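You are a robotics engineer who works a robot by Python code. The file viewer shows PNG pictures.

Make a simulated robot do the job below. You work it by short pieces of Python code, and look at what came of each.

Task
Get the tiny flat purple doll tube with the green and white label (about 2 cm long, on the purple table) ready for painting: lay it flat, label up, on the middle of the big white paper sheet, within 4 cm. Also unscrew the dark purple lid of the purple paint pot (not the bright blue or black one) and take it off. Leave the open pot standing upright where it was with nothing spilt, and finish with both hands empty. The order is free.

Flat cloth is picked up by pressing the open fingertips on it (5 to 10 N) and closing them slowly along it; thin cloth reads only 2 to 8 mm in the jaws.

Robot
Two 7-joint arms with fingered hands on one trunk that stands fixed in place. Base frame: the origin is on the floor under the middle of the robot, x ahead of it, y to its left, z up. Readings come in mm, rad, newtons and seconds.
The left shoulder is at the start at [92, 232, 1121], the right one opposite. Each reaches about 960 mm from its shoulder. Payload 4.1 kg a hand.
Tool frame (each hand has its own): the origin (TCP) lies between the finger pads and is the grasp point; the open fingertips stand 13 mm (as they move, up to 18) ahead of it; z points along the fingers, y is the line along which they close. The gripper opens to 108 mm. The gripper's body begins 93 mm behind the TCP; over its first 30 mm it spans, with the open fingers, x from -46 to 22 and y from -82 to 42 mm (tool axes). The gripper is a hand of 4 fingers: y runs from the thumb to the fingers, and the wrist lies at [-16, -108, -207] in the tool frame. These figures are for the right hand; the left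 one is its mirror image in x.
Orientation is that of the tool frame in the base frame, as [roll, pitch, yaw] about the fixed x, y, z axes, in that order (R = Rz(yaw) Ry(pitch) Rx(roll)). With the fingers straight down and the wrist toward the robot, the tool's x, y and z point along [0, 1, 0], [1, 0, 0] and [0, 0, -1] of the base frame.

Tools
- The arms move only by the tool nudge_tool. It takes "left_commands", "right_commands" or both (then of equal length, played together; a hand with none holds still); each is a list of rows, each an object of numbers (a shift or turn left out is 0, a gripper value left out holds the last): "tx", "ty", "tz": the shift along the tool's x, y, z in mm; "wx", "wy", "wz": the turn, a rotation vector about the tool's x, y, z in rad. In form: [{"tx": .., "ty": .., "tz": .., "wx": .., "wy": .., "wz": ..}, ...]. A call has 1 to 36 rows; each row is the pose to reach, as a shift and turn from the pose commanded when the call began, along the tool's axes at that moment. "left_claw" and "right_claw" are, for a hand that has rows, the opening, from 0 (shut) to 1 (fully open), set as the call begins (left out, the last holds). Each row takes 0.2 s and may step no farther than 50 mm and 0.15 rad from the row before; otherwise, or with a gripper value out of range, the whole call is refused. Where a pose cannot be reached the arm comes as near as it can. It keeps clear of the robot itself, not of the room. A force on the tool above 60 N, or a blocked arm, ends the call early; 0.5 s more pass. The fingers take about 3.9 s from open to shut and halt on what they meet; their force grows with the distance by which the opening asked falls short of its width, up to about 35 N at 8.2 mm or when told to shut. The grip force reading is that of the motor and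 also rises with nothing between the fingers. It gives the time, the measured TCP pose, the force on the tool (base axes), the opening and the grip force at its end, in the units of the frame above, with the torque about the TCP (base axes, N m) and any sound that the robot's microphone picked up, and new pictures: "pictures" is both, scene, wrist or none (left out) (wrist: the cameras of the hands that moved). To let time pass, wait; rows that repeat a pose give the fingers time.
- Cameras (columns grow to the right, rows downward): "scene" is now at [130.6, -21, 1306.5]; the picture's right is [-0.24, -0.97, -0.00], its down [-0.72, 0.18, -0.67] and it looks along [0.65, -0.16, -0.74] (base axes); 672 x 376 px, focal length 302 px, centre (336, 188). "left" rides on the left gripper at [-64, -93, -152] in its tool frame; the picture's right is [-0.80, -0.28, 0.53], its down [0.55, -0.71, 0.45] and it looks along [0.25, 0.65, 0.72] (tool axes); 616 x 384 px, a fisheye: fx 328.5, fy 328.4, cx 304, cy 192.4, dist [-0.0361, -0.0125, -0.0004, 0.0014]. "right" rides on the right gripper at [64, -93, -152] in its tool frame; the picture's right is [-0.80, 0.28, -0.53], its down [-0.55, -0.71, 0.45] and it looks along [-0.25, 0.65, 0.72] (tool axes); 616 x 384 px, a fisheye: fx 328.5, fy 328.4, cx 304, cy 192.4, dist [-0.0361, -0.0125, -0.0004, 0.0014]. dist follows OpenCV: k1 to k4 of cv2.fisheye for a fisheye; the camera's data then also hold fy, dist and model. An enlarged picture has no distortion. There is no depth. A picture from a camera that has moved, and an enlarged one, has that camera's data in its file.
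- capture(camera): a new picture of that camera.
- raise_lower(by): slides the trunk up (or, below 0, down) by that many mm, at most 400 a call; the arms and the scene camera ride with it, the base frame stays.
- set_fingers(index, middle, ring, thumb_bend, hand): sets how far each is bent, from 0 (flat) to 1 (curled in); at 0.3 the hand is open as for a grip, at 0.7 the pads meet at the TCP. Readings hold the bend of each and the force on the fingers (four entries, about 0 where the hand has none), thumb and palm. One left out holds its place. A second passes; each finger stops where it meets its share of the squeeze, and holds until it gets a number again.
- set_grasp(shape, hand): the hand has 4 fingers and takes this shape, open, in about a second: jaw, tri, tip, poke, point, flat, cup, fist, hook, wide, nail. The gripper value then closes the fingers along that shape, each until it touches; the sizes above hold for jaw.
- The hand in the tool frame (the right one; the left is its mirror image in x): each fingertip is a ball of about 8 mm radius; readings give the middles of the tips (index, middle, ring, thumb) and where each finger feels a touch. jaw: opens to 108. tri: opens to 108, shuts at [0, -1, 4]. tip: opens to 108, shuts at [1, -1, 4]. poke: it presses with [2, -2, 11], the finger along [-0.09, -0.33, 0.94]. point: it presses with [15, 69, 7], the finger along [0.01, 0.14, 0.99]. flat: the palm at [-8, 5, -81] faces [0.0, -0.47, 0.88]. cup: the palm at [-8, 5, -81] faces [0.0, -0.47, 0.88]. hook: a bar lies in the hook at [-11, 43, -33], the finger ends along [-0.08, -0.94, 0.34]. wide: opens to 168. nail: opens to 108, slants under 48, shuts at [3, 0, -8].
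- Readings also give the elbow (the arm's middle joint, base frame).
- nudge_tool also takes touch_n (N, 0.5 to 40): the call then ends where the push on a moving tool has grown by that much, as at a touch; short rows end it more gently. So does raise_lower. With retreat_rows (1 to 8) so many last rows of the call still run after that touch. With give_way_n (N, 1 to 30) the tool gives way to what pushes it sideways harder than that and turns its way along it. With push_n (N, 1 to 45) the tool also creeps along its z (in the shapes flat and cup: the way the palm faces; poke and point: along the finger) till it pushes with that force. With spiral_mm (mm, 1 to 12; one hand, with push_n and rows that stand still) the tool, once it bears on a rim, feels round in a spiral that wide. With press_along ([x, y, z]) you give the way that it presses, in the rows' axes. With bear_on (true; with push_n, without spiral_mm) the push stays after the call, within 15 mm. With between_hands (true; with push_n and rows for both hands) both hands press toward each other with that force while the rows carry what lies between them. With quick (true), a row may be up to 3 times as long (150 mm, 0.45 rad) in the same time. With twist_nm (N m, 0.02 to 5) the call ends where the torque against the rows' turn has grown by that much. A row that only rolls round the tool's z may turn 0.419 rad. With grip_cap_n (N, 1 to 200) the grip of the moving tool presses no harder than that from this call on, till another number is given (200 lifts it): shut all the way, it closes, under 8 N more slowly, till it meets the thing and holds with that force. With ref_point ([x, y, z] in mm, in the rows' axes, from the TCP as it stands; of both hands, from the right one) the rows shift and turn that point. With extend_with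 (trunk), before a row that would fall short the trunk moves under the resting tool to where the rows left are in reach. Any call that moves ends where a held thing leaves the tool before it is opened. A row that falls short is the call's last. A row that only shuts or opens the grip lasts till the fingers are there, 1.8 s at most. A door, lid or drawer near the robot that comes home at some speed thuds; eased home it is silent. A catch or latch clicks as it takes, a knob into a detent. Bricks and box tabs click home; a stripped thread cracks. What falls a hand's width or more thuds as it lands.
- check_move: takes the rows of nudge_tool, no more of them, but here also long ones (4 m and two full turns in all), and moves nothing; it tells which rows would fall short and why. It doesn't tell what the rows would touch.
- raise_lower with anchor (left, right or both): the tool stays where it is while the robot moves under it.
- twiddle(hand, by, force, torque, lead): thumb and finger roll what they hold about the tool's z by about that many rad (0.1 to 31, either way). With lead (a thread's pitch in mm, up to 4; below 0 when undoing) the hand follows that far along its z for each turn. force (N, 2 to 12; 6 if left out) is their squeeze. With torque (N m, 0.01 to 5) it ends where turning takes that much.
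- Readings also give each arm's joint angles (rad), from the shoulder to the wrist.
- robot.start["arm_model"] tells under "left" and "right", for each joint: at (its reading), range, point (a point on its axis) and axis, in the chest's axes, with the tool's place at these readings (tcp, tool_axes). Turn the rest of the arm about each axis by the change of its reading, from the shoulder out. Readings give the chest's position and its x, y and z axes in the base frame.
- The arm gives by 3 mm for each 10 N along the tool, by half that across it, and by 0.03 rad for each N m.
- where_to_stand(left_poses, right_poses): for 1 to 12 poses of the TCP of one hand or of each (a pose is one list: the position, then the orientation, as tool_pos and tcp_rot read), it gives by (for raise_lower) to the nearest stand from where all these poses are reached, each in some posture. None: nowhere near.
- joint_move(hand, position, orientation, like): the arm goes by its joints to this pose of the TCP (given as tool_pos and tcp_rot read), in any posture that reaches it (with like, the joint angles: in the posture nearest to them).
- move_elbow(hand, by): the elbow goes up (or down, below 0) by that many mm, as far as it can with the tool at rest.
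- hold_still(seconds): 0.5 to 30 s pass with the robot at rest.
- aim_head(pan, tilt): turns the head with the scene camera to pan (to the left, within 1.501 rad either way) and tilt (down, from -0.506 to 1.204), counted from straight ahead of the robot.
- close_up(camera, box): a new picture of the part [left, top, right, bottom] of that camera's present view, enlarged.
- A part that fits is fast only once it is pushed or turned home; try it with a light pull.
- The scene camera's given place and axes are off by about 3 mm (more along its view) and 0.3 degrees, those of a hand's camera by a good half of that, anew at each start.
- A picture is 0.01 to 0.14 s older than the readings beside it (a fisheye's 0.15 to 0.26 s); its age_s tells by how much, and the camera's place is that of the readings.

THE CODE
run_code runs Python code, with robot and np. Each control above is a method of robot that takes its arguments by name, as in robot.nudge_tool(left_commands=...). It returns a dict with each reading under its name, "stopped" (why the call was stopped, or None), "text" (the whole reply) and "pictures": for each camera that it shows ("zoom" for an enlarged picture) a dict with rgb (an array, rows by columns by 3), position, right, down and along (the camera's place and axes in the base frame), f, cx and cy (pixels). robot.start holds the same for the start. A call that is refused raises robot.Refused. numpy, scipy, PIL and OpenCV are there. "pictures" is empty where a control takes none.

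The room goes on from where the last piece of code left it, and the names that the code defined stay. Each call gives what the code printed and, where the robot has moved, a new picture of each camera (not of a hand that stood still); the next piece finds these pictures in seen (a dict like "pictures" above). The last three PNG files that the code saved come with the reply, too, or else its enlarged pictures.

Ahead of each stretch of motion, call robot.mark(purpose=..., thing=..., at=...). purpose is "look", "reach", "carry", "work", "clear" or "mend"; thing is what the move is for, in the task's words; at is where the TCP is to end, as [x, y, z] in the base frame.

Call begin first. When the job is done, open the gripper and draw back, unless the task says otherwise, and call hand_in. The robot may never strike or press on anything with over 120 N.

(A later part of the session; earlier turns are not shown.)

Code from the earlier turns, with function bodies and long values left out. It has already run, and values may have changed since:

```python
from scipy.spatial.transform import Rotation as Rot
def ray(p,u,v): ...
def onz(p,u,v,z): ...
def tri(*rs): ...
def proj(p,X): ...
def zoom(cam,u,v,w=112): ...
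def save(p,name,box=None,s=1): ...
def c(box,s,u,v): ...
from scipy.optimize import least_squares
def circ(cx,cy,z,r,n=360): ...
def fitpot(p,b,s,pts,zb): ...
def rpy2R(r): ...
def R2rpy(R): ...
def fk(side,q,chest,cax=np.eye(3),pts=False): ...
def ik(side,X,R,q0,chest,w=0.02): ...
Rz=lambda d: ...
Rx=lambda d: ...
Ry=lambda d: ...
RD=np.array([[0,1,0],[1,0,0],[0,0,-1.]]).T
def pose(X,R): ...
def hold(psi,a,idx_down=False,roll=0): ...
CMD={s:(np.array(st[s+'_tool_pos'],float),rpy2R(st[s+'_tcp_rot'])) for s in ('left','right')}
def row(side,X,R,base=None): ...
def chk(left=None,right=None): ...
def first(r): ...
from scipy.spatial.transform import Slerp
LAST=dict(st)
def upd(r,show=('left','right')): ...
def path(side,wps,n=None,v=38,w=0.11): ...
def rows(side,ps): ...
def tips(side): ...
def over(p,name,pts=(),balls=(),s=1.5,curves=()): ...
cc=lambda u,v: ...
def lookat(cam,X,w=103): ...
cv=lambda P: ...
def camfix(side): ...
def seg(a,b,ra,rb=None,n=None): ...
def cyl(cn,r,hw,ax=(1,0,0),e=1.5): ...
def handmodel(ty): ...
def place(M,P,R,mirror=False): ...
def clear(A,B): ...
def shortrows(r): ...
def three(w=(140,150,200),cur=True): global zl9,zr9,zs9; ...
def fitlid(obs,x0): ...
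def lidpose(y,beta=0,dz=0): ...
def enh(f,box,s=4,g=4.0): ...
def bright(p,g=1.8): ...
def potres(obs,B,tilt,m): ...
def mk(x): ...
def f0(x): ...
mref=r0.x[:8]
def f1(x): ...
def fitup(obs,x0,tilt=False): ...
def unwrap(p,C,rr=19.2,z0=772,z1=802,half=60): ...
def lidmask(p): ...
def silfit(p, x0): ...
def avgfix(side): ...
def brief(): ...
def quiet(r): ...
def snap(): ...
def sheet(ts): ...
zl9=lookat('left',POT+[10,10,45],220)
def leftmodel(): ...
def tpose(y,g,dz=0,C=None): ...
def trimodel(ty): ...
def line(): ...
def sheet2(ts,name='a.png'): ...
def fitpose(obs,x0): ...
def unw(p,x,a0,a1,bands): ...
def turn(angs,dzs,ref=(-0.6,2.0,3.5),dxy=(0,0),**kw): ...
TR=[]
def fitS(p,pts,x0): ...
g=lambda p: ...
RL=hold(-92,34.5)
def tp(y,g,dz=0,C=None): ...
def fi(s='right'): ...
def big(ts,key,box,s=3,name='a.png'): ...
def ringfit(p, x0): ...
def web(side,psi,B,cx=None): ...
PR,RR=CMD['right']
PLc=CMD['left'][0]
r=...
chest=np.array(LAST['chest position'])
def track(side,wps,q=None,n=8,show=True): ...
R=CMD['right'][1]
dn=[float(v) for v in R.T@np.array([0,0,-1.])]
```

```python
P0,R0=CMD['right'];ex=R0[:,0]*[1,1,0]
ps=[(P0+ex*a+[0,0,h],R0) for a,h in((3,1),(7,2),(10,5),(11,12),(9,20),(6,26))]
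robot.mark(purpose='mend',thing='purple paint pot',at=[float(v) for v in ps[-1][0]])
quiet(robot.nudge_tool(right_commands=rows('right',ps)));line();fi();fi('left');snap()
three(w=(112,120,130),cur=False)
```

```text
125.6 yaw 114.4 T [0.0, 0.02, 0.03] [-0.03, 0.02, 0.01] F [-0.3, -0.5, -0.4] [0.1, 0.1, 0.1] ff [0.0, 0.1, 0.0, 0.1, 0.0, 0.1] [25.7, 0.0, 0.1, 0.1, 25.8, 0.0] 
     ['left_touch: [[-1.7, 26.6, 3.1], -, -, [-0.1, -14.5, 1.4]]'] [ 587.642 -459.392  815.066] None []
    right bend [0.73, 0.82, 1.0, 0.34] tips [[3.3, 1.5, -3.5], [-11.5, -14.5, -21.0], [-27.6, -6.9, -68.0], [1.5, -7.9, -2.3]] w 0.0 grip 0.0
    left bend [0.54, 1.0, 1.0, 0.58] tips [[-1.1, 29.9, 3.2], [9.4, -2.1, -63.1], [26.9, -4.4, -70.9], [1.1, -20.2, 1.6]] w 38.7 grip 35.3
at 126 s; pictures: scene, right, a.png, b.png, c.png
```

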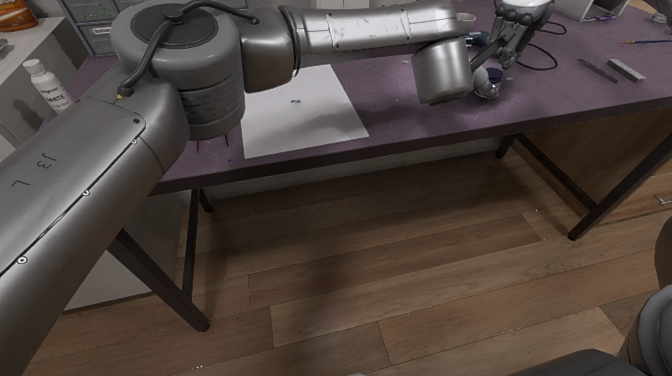

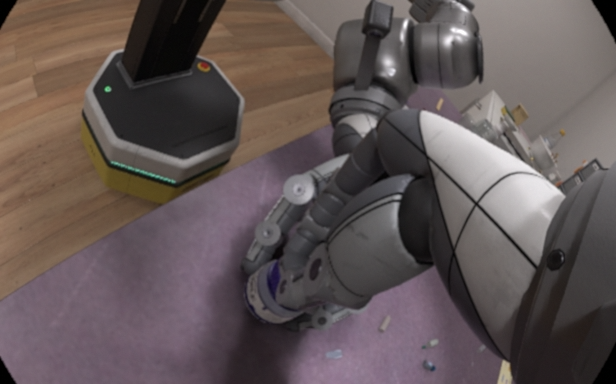

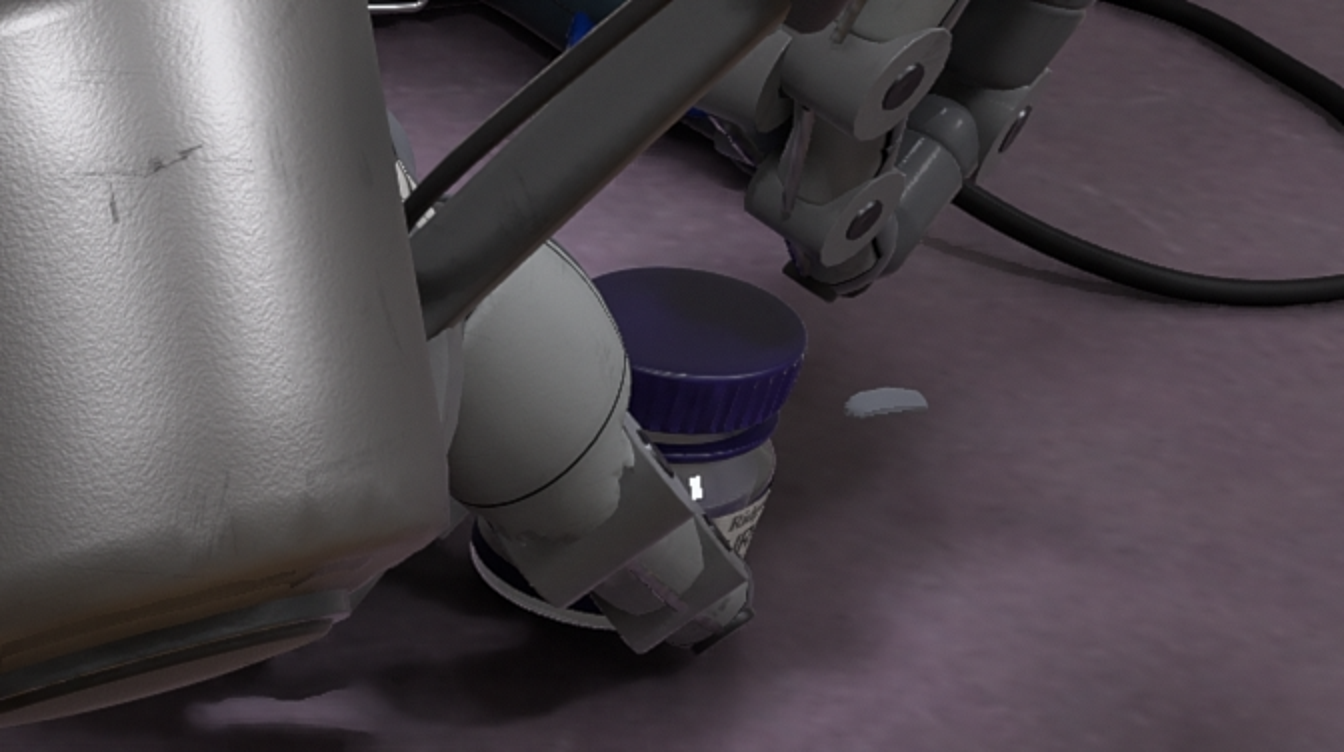

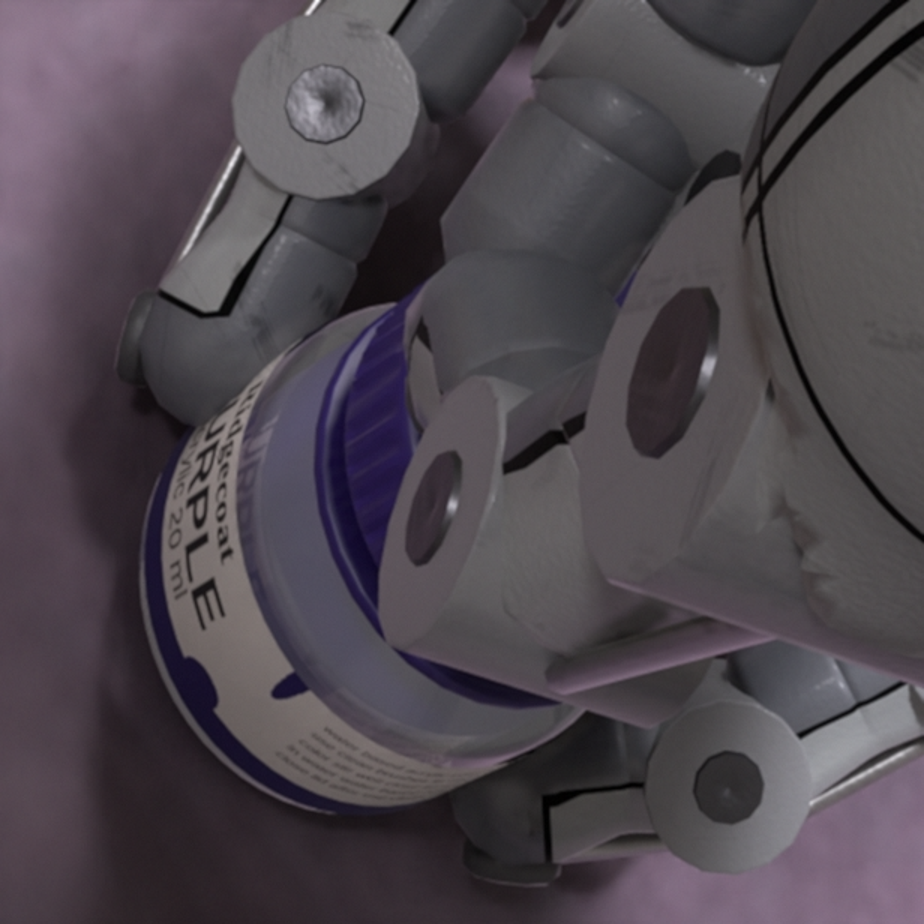

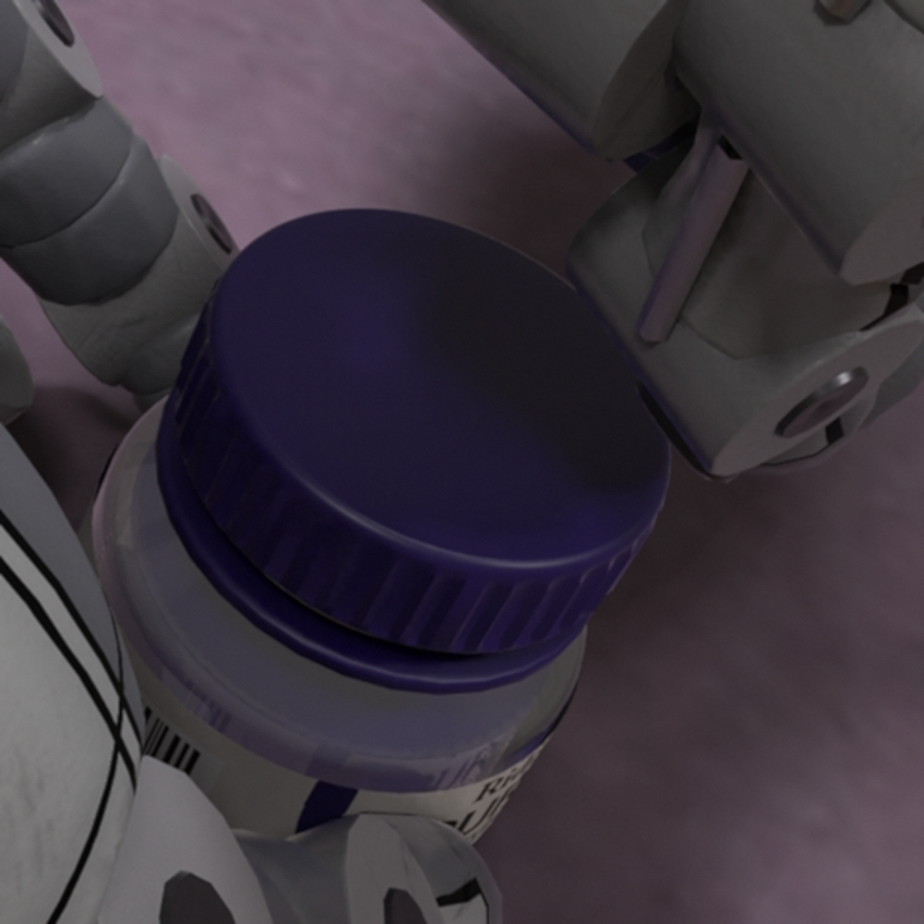

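```python
B=np.array([585,-280,880.]);PSL=-120
PR,RR=CMD['right'];PLc=CMD['left'][0]
wl=[(PLc+[2,25,3],RL),(PLc+[2,60,25],RL),web('left',PSL,B)]
track('left',wl+[web('left',p,B) for p in(-135,-150)])
Cc=np.array([598,-452,791.5])
track('right',[tpose(95,0),(B+[0,0,44],Rz(95)@RD)]+[web('right',p,B) for p in(0,15,30,45,60,75)])
L=wl+[wl[-1]]*8;Rr=[(PR,RR)]*3+[tpose(95,0),(B+[0,0,44],Rz(95)@RD)]+[web('right',p,B) for p in(0,15,30,45,60,75)]
print(first(chk(left=L,right=Rr)))
pl=path('left',wl)
RM=place(handmodel(10),PR,RR,mirror=True)
print(len(pl),[clear(place(handmodel(42),*p),RM)[0] for p in pl])
print(clear(place(handmodel(45),*wl[-1]),place(handmodel(61),PR,RR,mirror=True))[0])
```

```text
left [ 1.8   0.02 -1.41  1.05 -2.22  0.6  -0.96] 0.0 0.0 elbow [438.  77. 947.] wr [ 494. -243.  871.] [ 525. -280.  846.] low 844
left [ 1.81  0.14 -1.4   1.2  -2.22  0.64 -0.93] 0.0 0.0 elbow [450. 114. 966.] wr [ 494. -208.  893.] [ 525. -245.  868.] low 849
left [ 1.78  0.36 -1.6   1.27 -2.1  -0.33 -0.76] 0.0 0.0 elbow [465. 200. 977.] wr [565. -96. 865.] [ 572. -151.  865.] low 865
left [ 1.88  0.29 -1.76  1.09 -2.29 -0.72 -0.43] 0.0 0.0 elbow [ 454.  163. 1000.] wr [613. -97. 865.] [ 605. -152.  865.] low 865
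left [ 1.87  0.17 -1.79  0.81 -2.45 -1.09 -0.24] 0.0 0.0 elbow [449. 122. 981.] wr [ 659. -111.  865.] [ 638. -162.  865.] low 865
right [ 1.27  1.36 -1.17  1.   -0.82  1.71  1.48] 0.0 0.0 elbow [ 296. -556.  939.] wr [ 623. -559. 1002.] [ 620. -526.  958.] low 958
right [ 1.54  1.25 -1.13  1.24 -0.8   1.65  1.97] 0.0 0.0 elbow [ 335. -514.  993.] wr [ 611. -386. 1131.] [ 608. -353. 1087.] low 974
right [ 0.67  1.54 -0.56  1.99 -1.15  0.06  1.22] 0.0 0.001 elbow [ 189. -607.  901.] wr [ 438. -391.  944.] [ 481. -358.  944.] low 944
right [ 0.51  1.22 -0.21  1.85 -0.91  0.52  0.79] 0.0 0.0 elbow [ 223. -583.  787.] wr [ 471. -426.  944.] [ 505. -382.  944.] low 944
right [ 0.58  1.09 -0.18  1.71 -0.75  0.85  0.59] 0.0 0.0 elbow [ 256. -558.  761.] wr [ 513. -450.  944.] [ 534. -399.  944.] low 944
right [ 0.68  1.02 -0.23  1.54 -0.62  1.15  0.47] 0.0 0.0 elbow [ 290. -537.  760.] wr [ 559. -463.  944.] [ 567. -408.  944.] low 944
right [ 0.8   0.96 -0.3   1.37 -0.53  1.45  0.4 ] 0.0 0.0 elbow [ 326. -512.  769.] wr [ 608. -463.  944.] [ 601. -409.  944.] low 944
right [ 0.92  0.89 -0.38  1.2  -0.47  1.73  0.36] 0.0 0.0 elbow [ 362. -483.  783.] wr [ 654. -451.  944.] [ 634. -400.  944.] low 944
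every row is in reach
13 [(40.2, 'thumb', 'index'), (48.9, 'thumb', 'index'), (53.3, 'thumb', 'index'), (56.3, 'thumb', 'index'), (52.5, 'index', 'ring'), (49.8, 'index', 'ring'), (49.4, 'index', 'ring'), (50.8, 'index', 'ring'), (53.5, 'index', 'ring'), (55.9, 'index', 'ring'), (56.6, 'index', 'ring'), (57.0, 'index', 'ring'), (56.3, 'index', 'middle')]
(49.3, 'index', 'index')
at 126 s; pictures: scene
```

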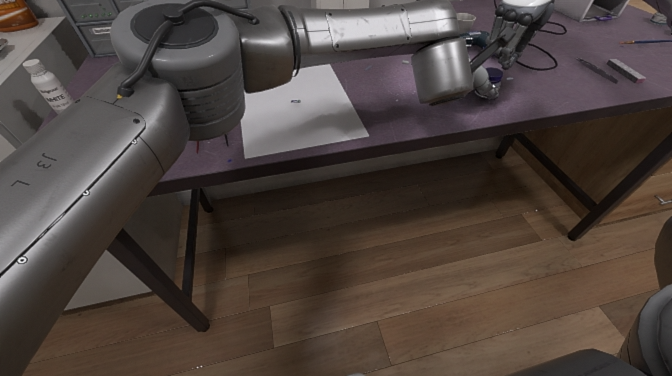

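```python
pl=[(PLc,RL)]*3+[(PLc+[0.5,1,2],RL)]+path('left',[(PLc+[3,25,6],RL),(PLc+[3,60,28],RL),web('left',PSL,B)],n=13)
pl[4]=(pl[4][0]+[0,0,2],pl[4][1])
robot.mark(purpose='reach',thing='purple paint pot',at=[float(v) for v in pl[-1][0]])
quiet(robot.nudge_tool(left_commands=rows('left',pl),left_claw=80/108));line();fi('left');print(CMD['left'][0],pl[-1][0],LAST['left_elbow'])
quiet(robot.set_grasp(shape='tri',hand='right'));fi()
POT=np.array([599,-452,750.])
zs9=lookat('scene',POT+[0,0,30],112);zr9=lookat('right',POT+[0,0,35],130)
over(zs9,'a.png',s=2);over(zr9,'b.png')
zw=lookat('right',B,200);over(bright(zw,1.4),'c.png')
```

```text
129.6 yaw 114.4 T [-0.02, 0.0, 0.0] [-0.03, -0.01, -0.01] F [-0.5, -0.5, -0.9] [0.3, 0.1, -0.3] ff [0.1, 0.0, 0.1, 0.0, 0.1, 0.0] [0.0, 0.1, 0.0, 0.0, 0.1, 0.0] 
     [] [ 587.992 -459.792  814.516] None []
    left bend [0.4, 0.93, 0.95, 0.4] tips [[-0.3, 46.8, 4.9], [8.7, -4.1, -50.5], [26.9, -7.4, -59.4], [4.8, -47.8, 3.2]] w 81.5 grip 0.2
[ 557.949 -328.857  880.976] [ 555.134 -329.729  881.   ] [460.6, 192.3, 1001.5]
    right bend [0.32, 0.32, 0.96, 0.31] tips [[7.8, 57.5, 5.4], [-9.8, 58.5, 4.5], [-26.8, -8.1, -61.9], [-6.9, -59.0, 2.3]] w 103.3 grip 0.0
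at 131 s; pictures: scene, right, left, a.png, b.png, c.png
```

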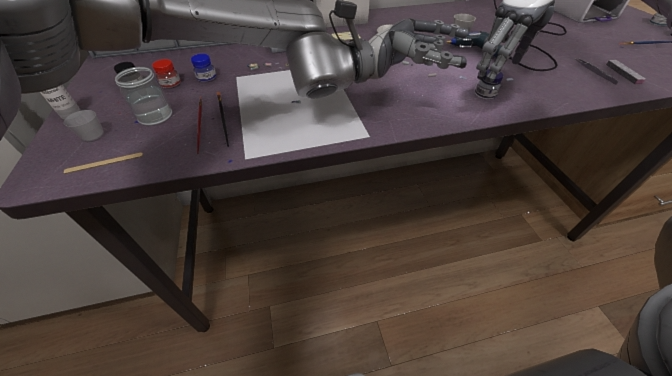

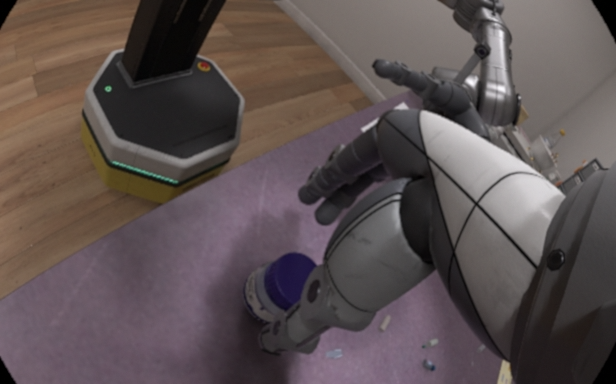

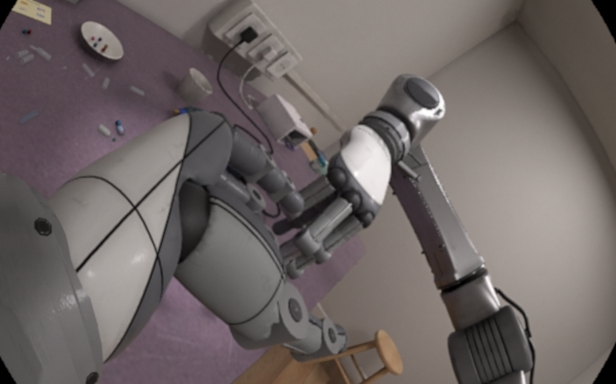

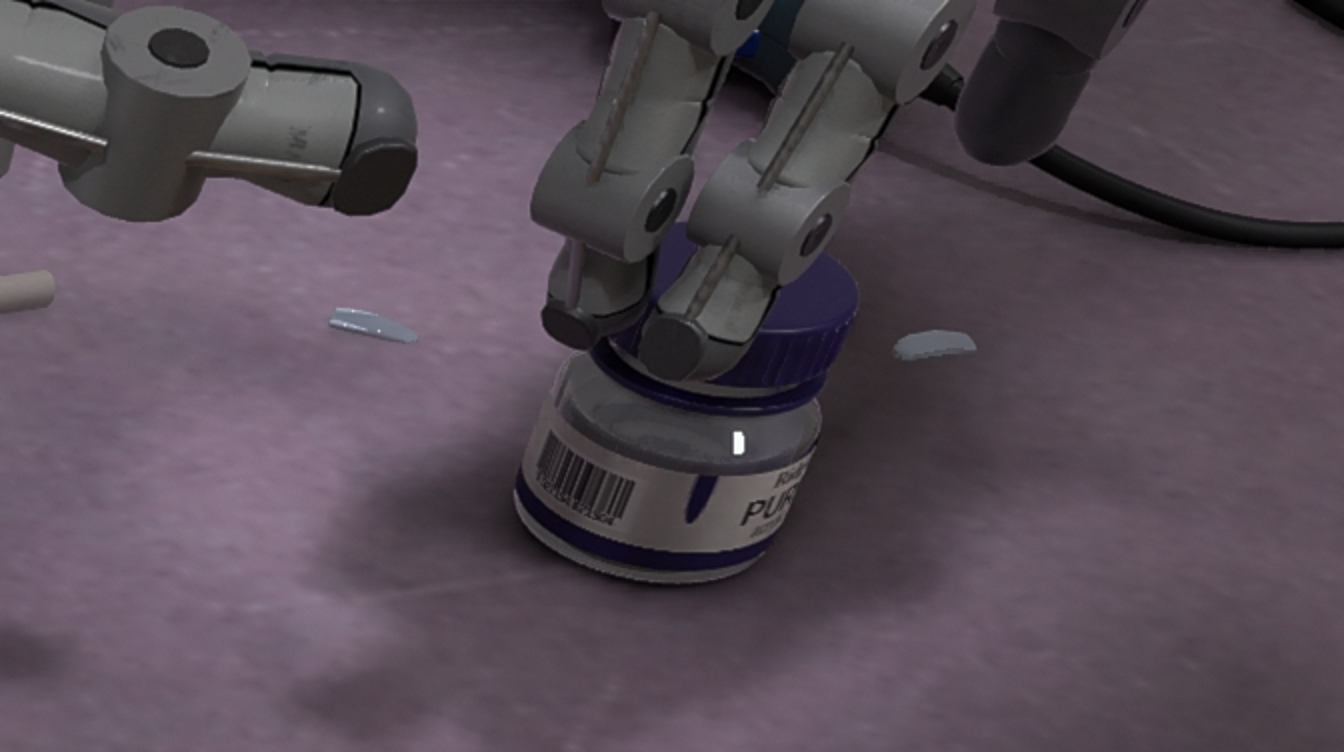

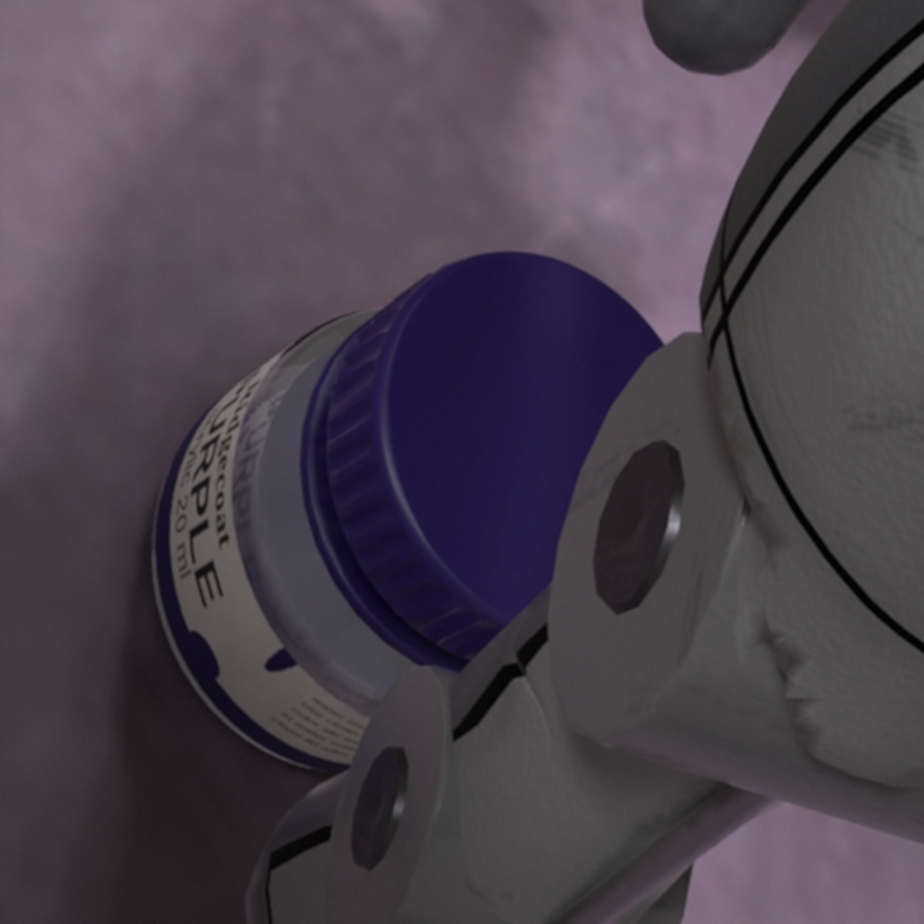

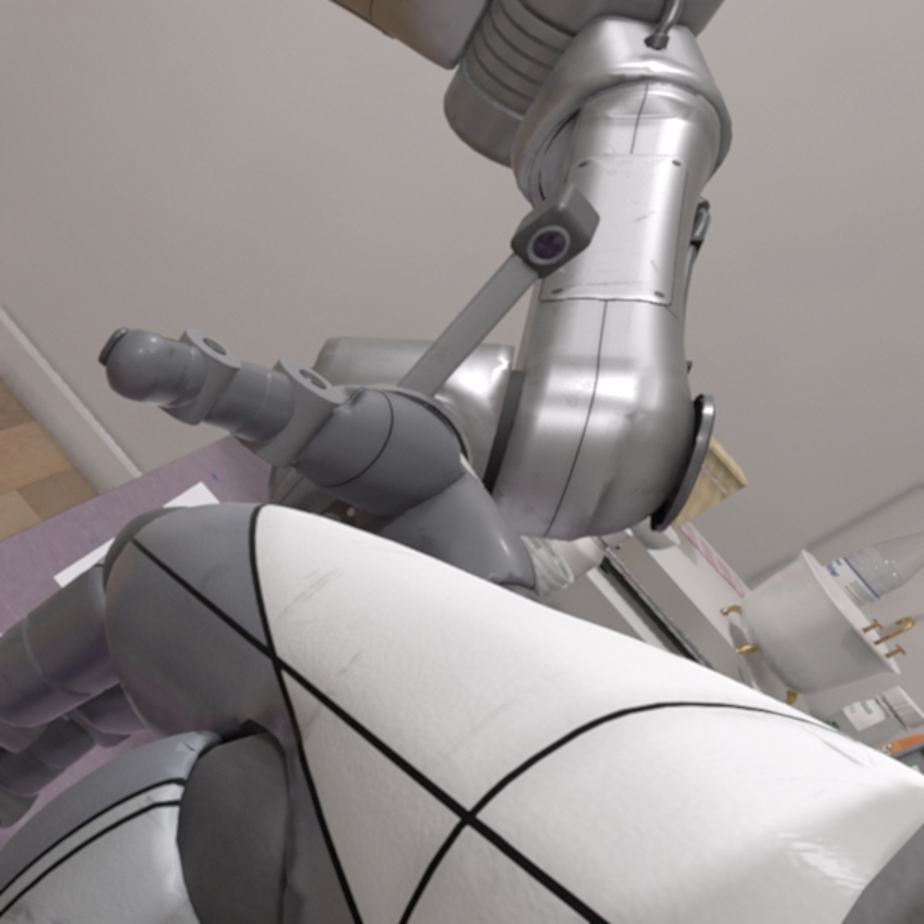

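```python
prr={'top':[(450,265),(510,250),(570,264),(620,296),(658,338),(384,410),(398,490),(440,565),(480,605)],'lidbot':[(327,460),(345,540),(385,605),(440,650)],'ring':[(301,450),(315,540),(355,612),(410,660)],'labtop':[(233,490),(243,570),(280,645),(340,700),(245,410)],'labbot':[(168,540),(180,612),(235,700),(290,745),(340,763),(180,465)]}
x,s=fitpose([(zr9,(0,0),1.5,prr)],[599,-452,750.5]);print(x,s)
def fixz(p,pts,x0,z=750.2):
    r=least_squares(lambda x:potres([(p,(0,0),1.5,pts)],np.r_[x,z],(0,0),mk(mref)),x0);return r.x,np.std(r.fun)
xy,s=fixz(zr9,prr,[599,-452]);print(xy,s)
Cc=np.r_[xy,791.5]
ps=path('right',[tpose(75,0,14),tpose(60,0,0)],n=13)
print(first(chk(right=ps+[tpose(60,0,60),(B+[-20,-60,90],Rz(35)@RD),(B+[0,0,44],Rz(25)@RD)])))
robot.mark(purpose='reach',thing='dark purple lid of the purple paint pot',at=[float(v) for v in ps[-1][0]])
quiet(robot.nudge_tool(right_commands=rows('right',ps),right_claw=48/108));line();fi();print(ps[-1][0])
zs9=lookat('scene',POT+[0,0,30],112);zr9=lookat('right',POT+[0,0,35],130)
over(zs9,'a.png',s=2);over(zr9,'b.png')
zw=lookat('right',B,200);over(bright(zw,1.4),'c.png')
```

```text
[ 602.15  -450.249  748.554    0.026    0.003] 0.48287853127736013
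[ 602.107 -452.192] 0.5987677915258878
right hand would fall short: row 16 (row 16: joint 3, 7 at its end (1 is at the shoulder); short by 6.0 mm and 0.017 rad; another posture of the arm reaches the last pose; with extend_with the robot looks for a place from which the rows are in reach)
133.5 yaw 59.8 T [0.02, 0.02, 0.02] [-0.01, -0.01, 0.03] F [-0.5, 0.0, 1.1] [0.1, 1.4, 0.2] ff [0.1, 0.0, 0.1, 0.0, 0.0, 0.0] [0.1, 0.0, 0.0, 0.1, 0.1, 0.1] 
     [] [ 600.774 -451.105  794.838] None []
    right bend [0.52, 0.52, 0.95, 0.51] tips [[9.0, 30.9, 4.5], [-9.6, 32.3, 4.2], [-26.8, -8.0, -59.0], [-3.2, -31.8, 2.7]] w 48.6 grip 0.0
[ 601.647 -452.389  794.6  ]
at 134 s; pictures: scene, right, a.png, b.png, c.png
```

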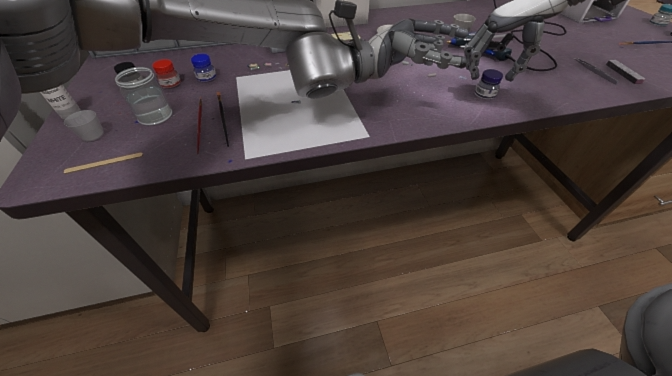

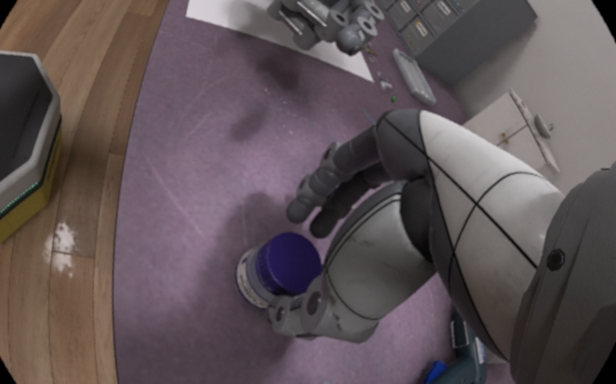

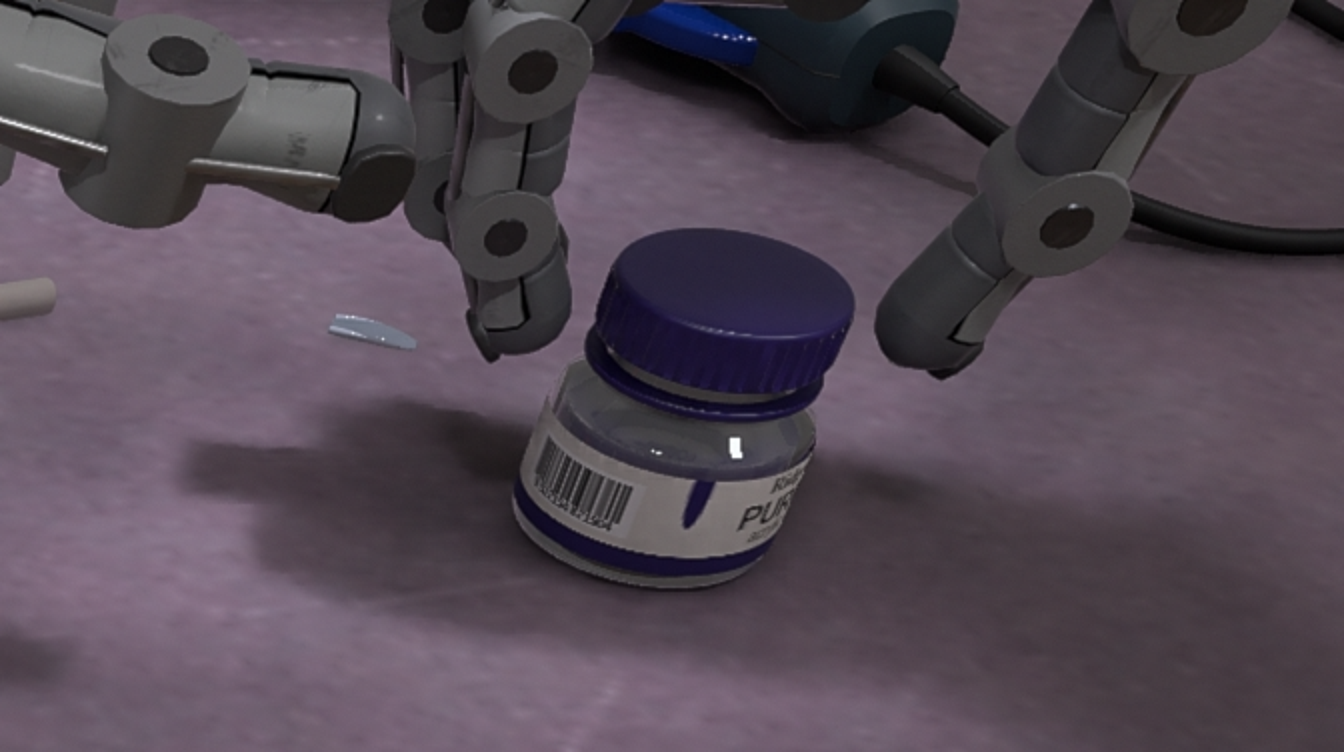

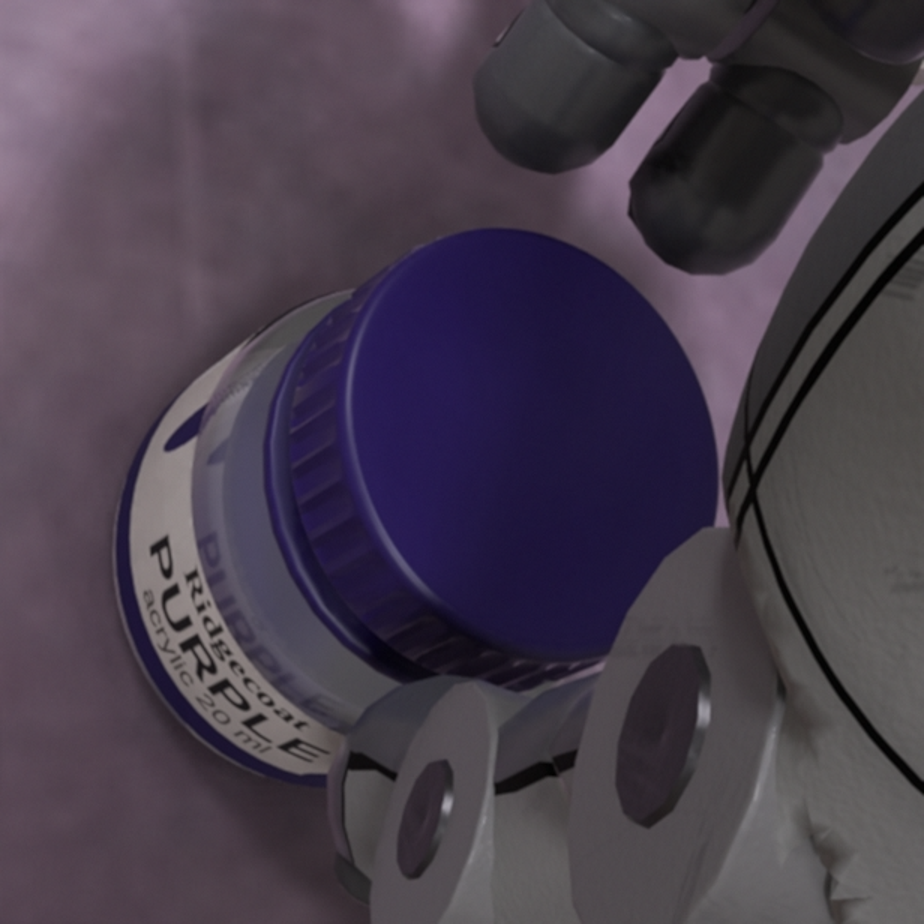

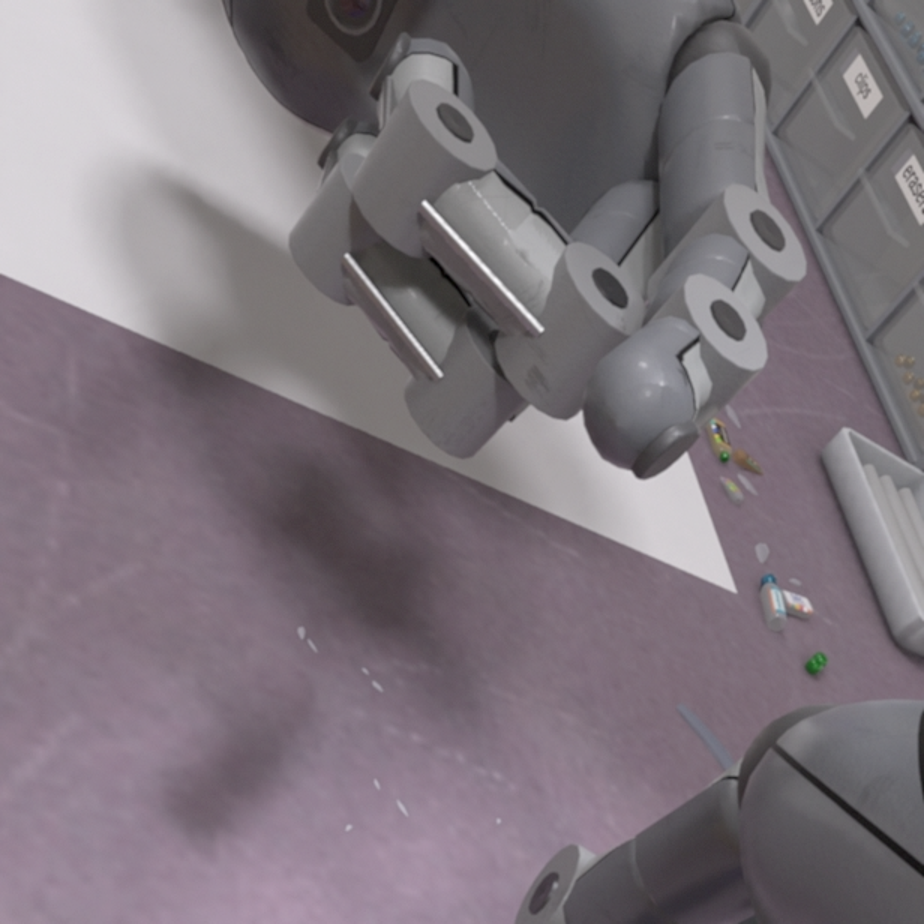

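```python
prr={'top':[(430,245),(500,227),(580,247),(650,305),(700,390),(719,480),(349,400),(370,515),(430,600),(520,655)],'lidbot':[(290,460),(312,550),(355,620),(415,662)],'ring':[(264,460),(283,550),(330,635),(390,676)],'labtop':[(192,490),(205,580),(255,675),(320,728),(210,400)],'labbot':[(130,540),(150,630),(205,715),(290,772),(150,445)]}
xy,s=fixz(zr9,prr,[599,-452]);R=CMD['right'][1];rel=R.T@(np.r_[xy,791.2]-camfix('right'));print(xy,s,rel)
if abs(rel[0])<2.5:
    quiet(robot.nudge_tool(right_commands=[dict()],right_claw=0,grip_cap_n=9));line();fi()
    zs9=lookat('scene',POT+[0,0,30],112);zr9=lookat('right',POT+[0,0,35],130)
    R=CMD['right'][1];over(zs9,'a.png',s=2);over(zr9,'b.png',balls=[camfix('right')+R@np.array(LAST['right_fingertips'][i]) for i in(0,1,3)])
```

```text
[ 599.518 -453.725] 0.6366254349268808 [ 0.12  -3.208  2.687]
135.0 yaw 60.0 T [-0.05, -0.02, 0.03] [-0.01, 0.02, 0.01] F [0.4, 0.8, 0.6] [0.2, 0.1, -0.6] ff [4.9, 4.4, 0.0, 0.0, 8.8, 0.0] [0.0, 0.1, 0.1, 0.0, 0.1, 0.0] 
     ['right_touch: [[6.6, 17.9, 3.9], [-7.4, 16.7, 2.9], -, [-1.5, -17.9, 2.2]]'] [ 600.916 -450.786  794.784] None []
    right bend [0.59, 0.59, 0.98, 0.58] tips [[9.6, 21.9, 4.1], [-8.8, 22.9, 4.7], [-26.5, -8.6, -64.0], [-0.8, -24.4, 3.1]] w 30.5 grip 9.0
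at 135 s; pictures: scene, right, a.png, b.png
```

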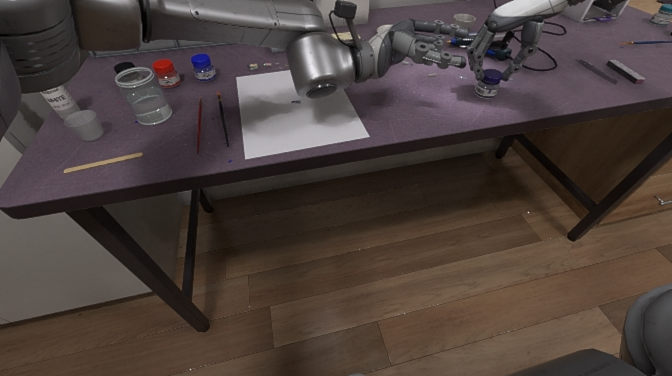

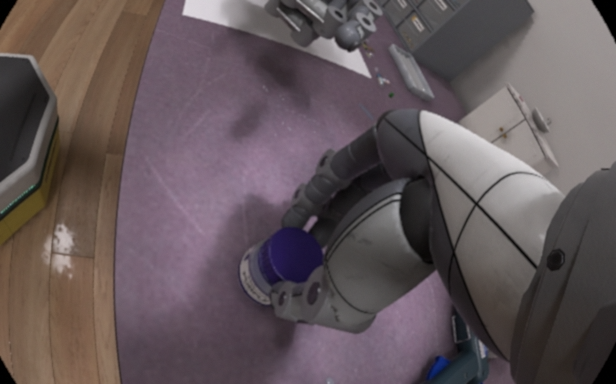

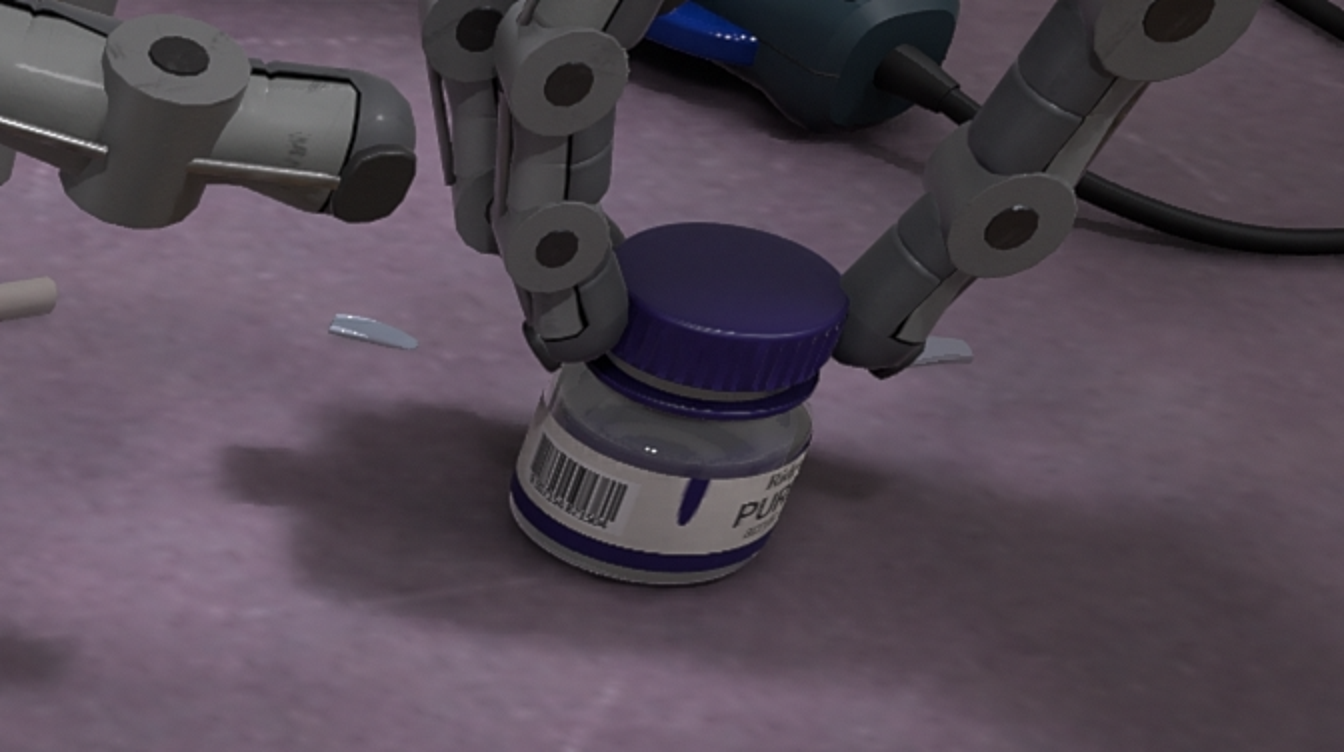

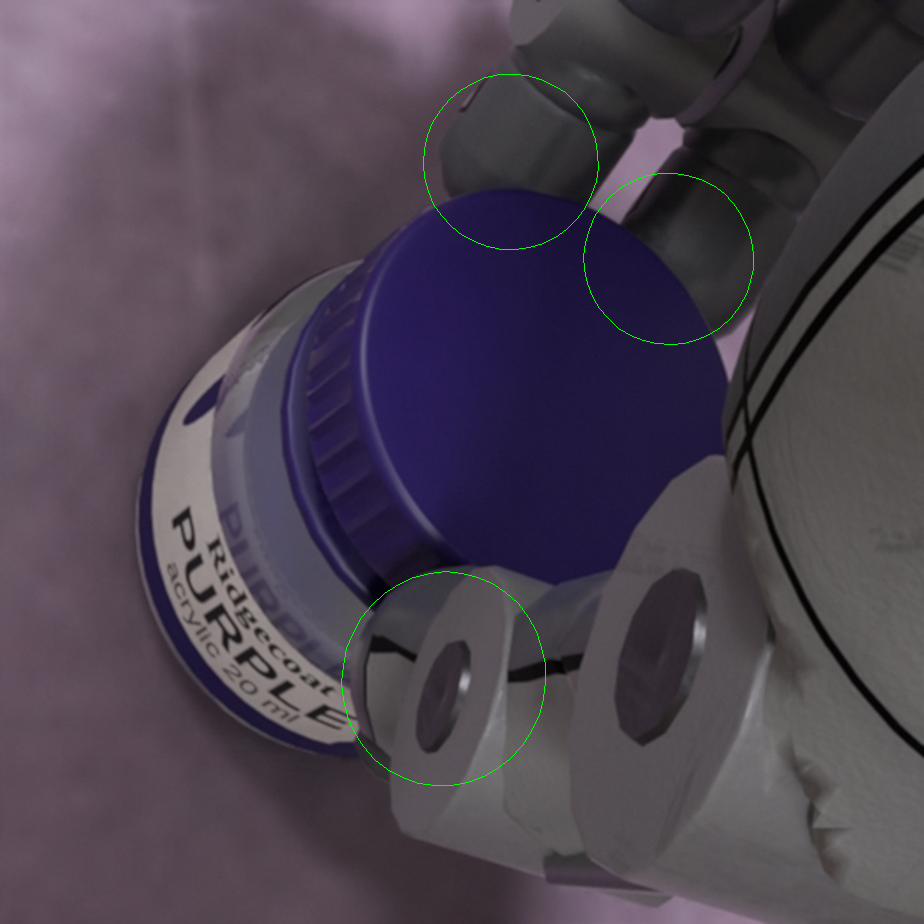

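```python
PW,RW=CMD['left']
def inleft(x,y,z): return CMD['left'][0]+CMD['left'][1]@np.array([x,y,z],float)
def rp(Bv,yaw):  # right TCP for a pot bottom at Bv
    R=Rz(yaw)@RD;return np.array(Bv)+[0,0,44.4]-R@np.array([-0.3,0.,0]),R
P0,R0=CMD['right']
wps=[(P0+[-2,2,30],R0),rp(inleft(25,12,75),50),rp(inleft(-8,0,25),42),rp(inleft(-7,0,-44),36)]
ps=path('right',wps,n=16)
print(first(chk(right=ps)))
LM=place(handmodel(47),*CMD['left'])
def potm(P): return {'pot':np.r_[cyl(P-[0,0,32],21.5,12,(0,0,1)),cyl(P-[0,0,6],19.5,7,(0,0,1))]}
print([(clear(place(trimodel(23),*p,mirror=True),LM)[0][0],clear(potm(p[0]),LM)[0][0]) for p in ps])
robot.mark(purpose='carry',thing='purple paint pot',at=[float(v) for v in ps[-1][0]])
quiet(robot.nudge_tool(right_commands=rows('right',ps)));line();fi();print(ps[-1][0],CMD['left'][0])
def three2(X,w=(112,170,200)):
    global zs9,zr9,zl9
    zs9=lookat('scene',X,w[0]);zr9=lookat('right',X,w[1]);zl9=lookat('left',X,w[2])
    over(bright(zs9,1.4),'a.png',s=2);over(bright(zr9,1.4),'b.png');over(bright(zl9,1.4),'c.png')
three2(inleft(-20,0,-55))
```

```text
every row is in reach
[(42.1, 98.4), (40.4, 89.0), (36.2, 79.3), (30.3, 68.8), (28.5, 59.2), (28.1, 53.1), (32.0, 53.0), (36.3, 49.9), (36.0, 42.0), (35.9, 30.9), (39.1, 24.4), (38.5, 19.8), (35.9, 12.0), (32.7, 8.7), (27.4, 8.3), (23.3, 6.6)]
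138.7 yaw 36.2 T [0.0, -0.01, -0.01] [-0.03, 0.0, -0.01] F [0.5, -0.4, -0.8] [0.5, 0.4, 0.1] ff [4.7, 4.4, 0.0, 0.0, 8.6, 0.0] [0.0, 0.0, 0.0, 0.0, 0.0, 0.0] 
     ['right_touch: [[6.9, 17.6, 4.9], [-7.6, 17.2, 3.1], -, [-1.5, -17.9, 1.9]]'] [ 579.8   -292.588  932.614] None []
    right bend [0.59, 0.59, 1.0, 0.59] tips [[9.6, 21.9, 4.1], [-8.8, 22.9, 4.7], [-26.9, -5.3, -71.3], [-0.8, -24.4, 3.1]] w 30.0 grip 8.7
[ 579.992 -290.646  932.308] [ 557.999 -329.057  880.726]
at 139 s; pictures: scene, right, a.png, b.png, c.png
```

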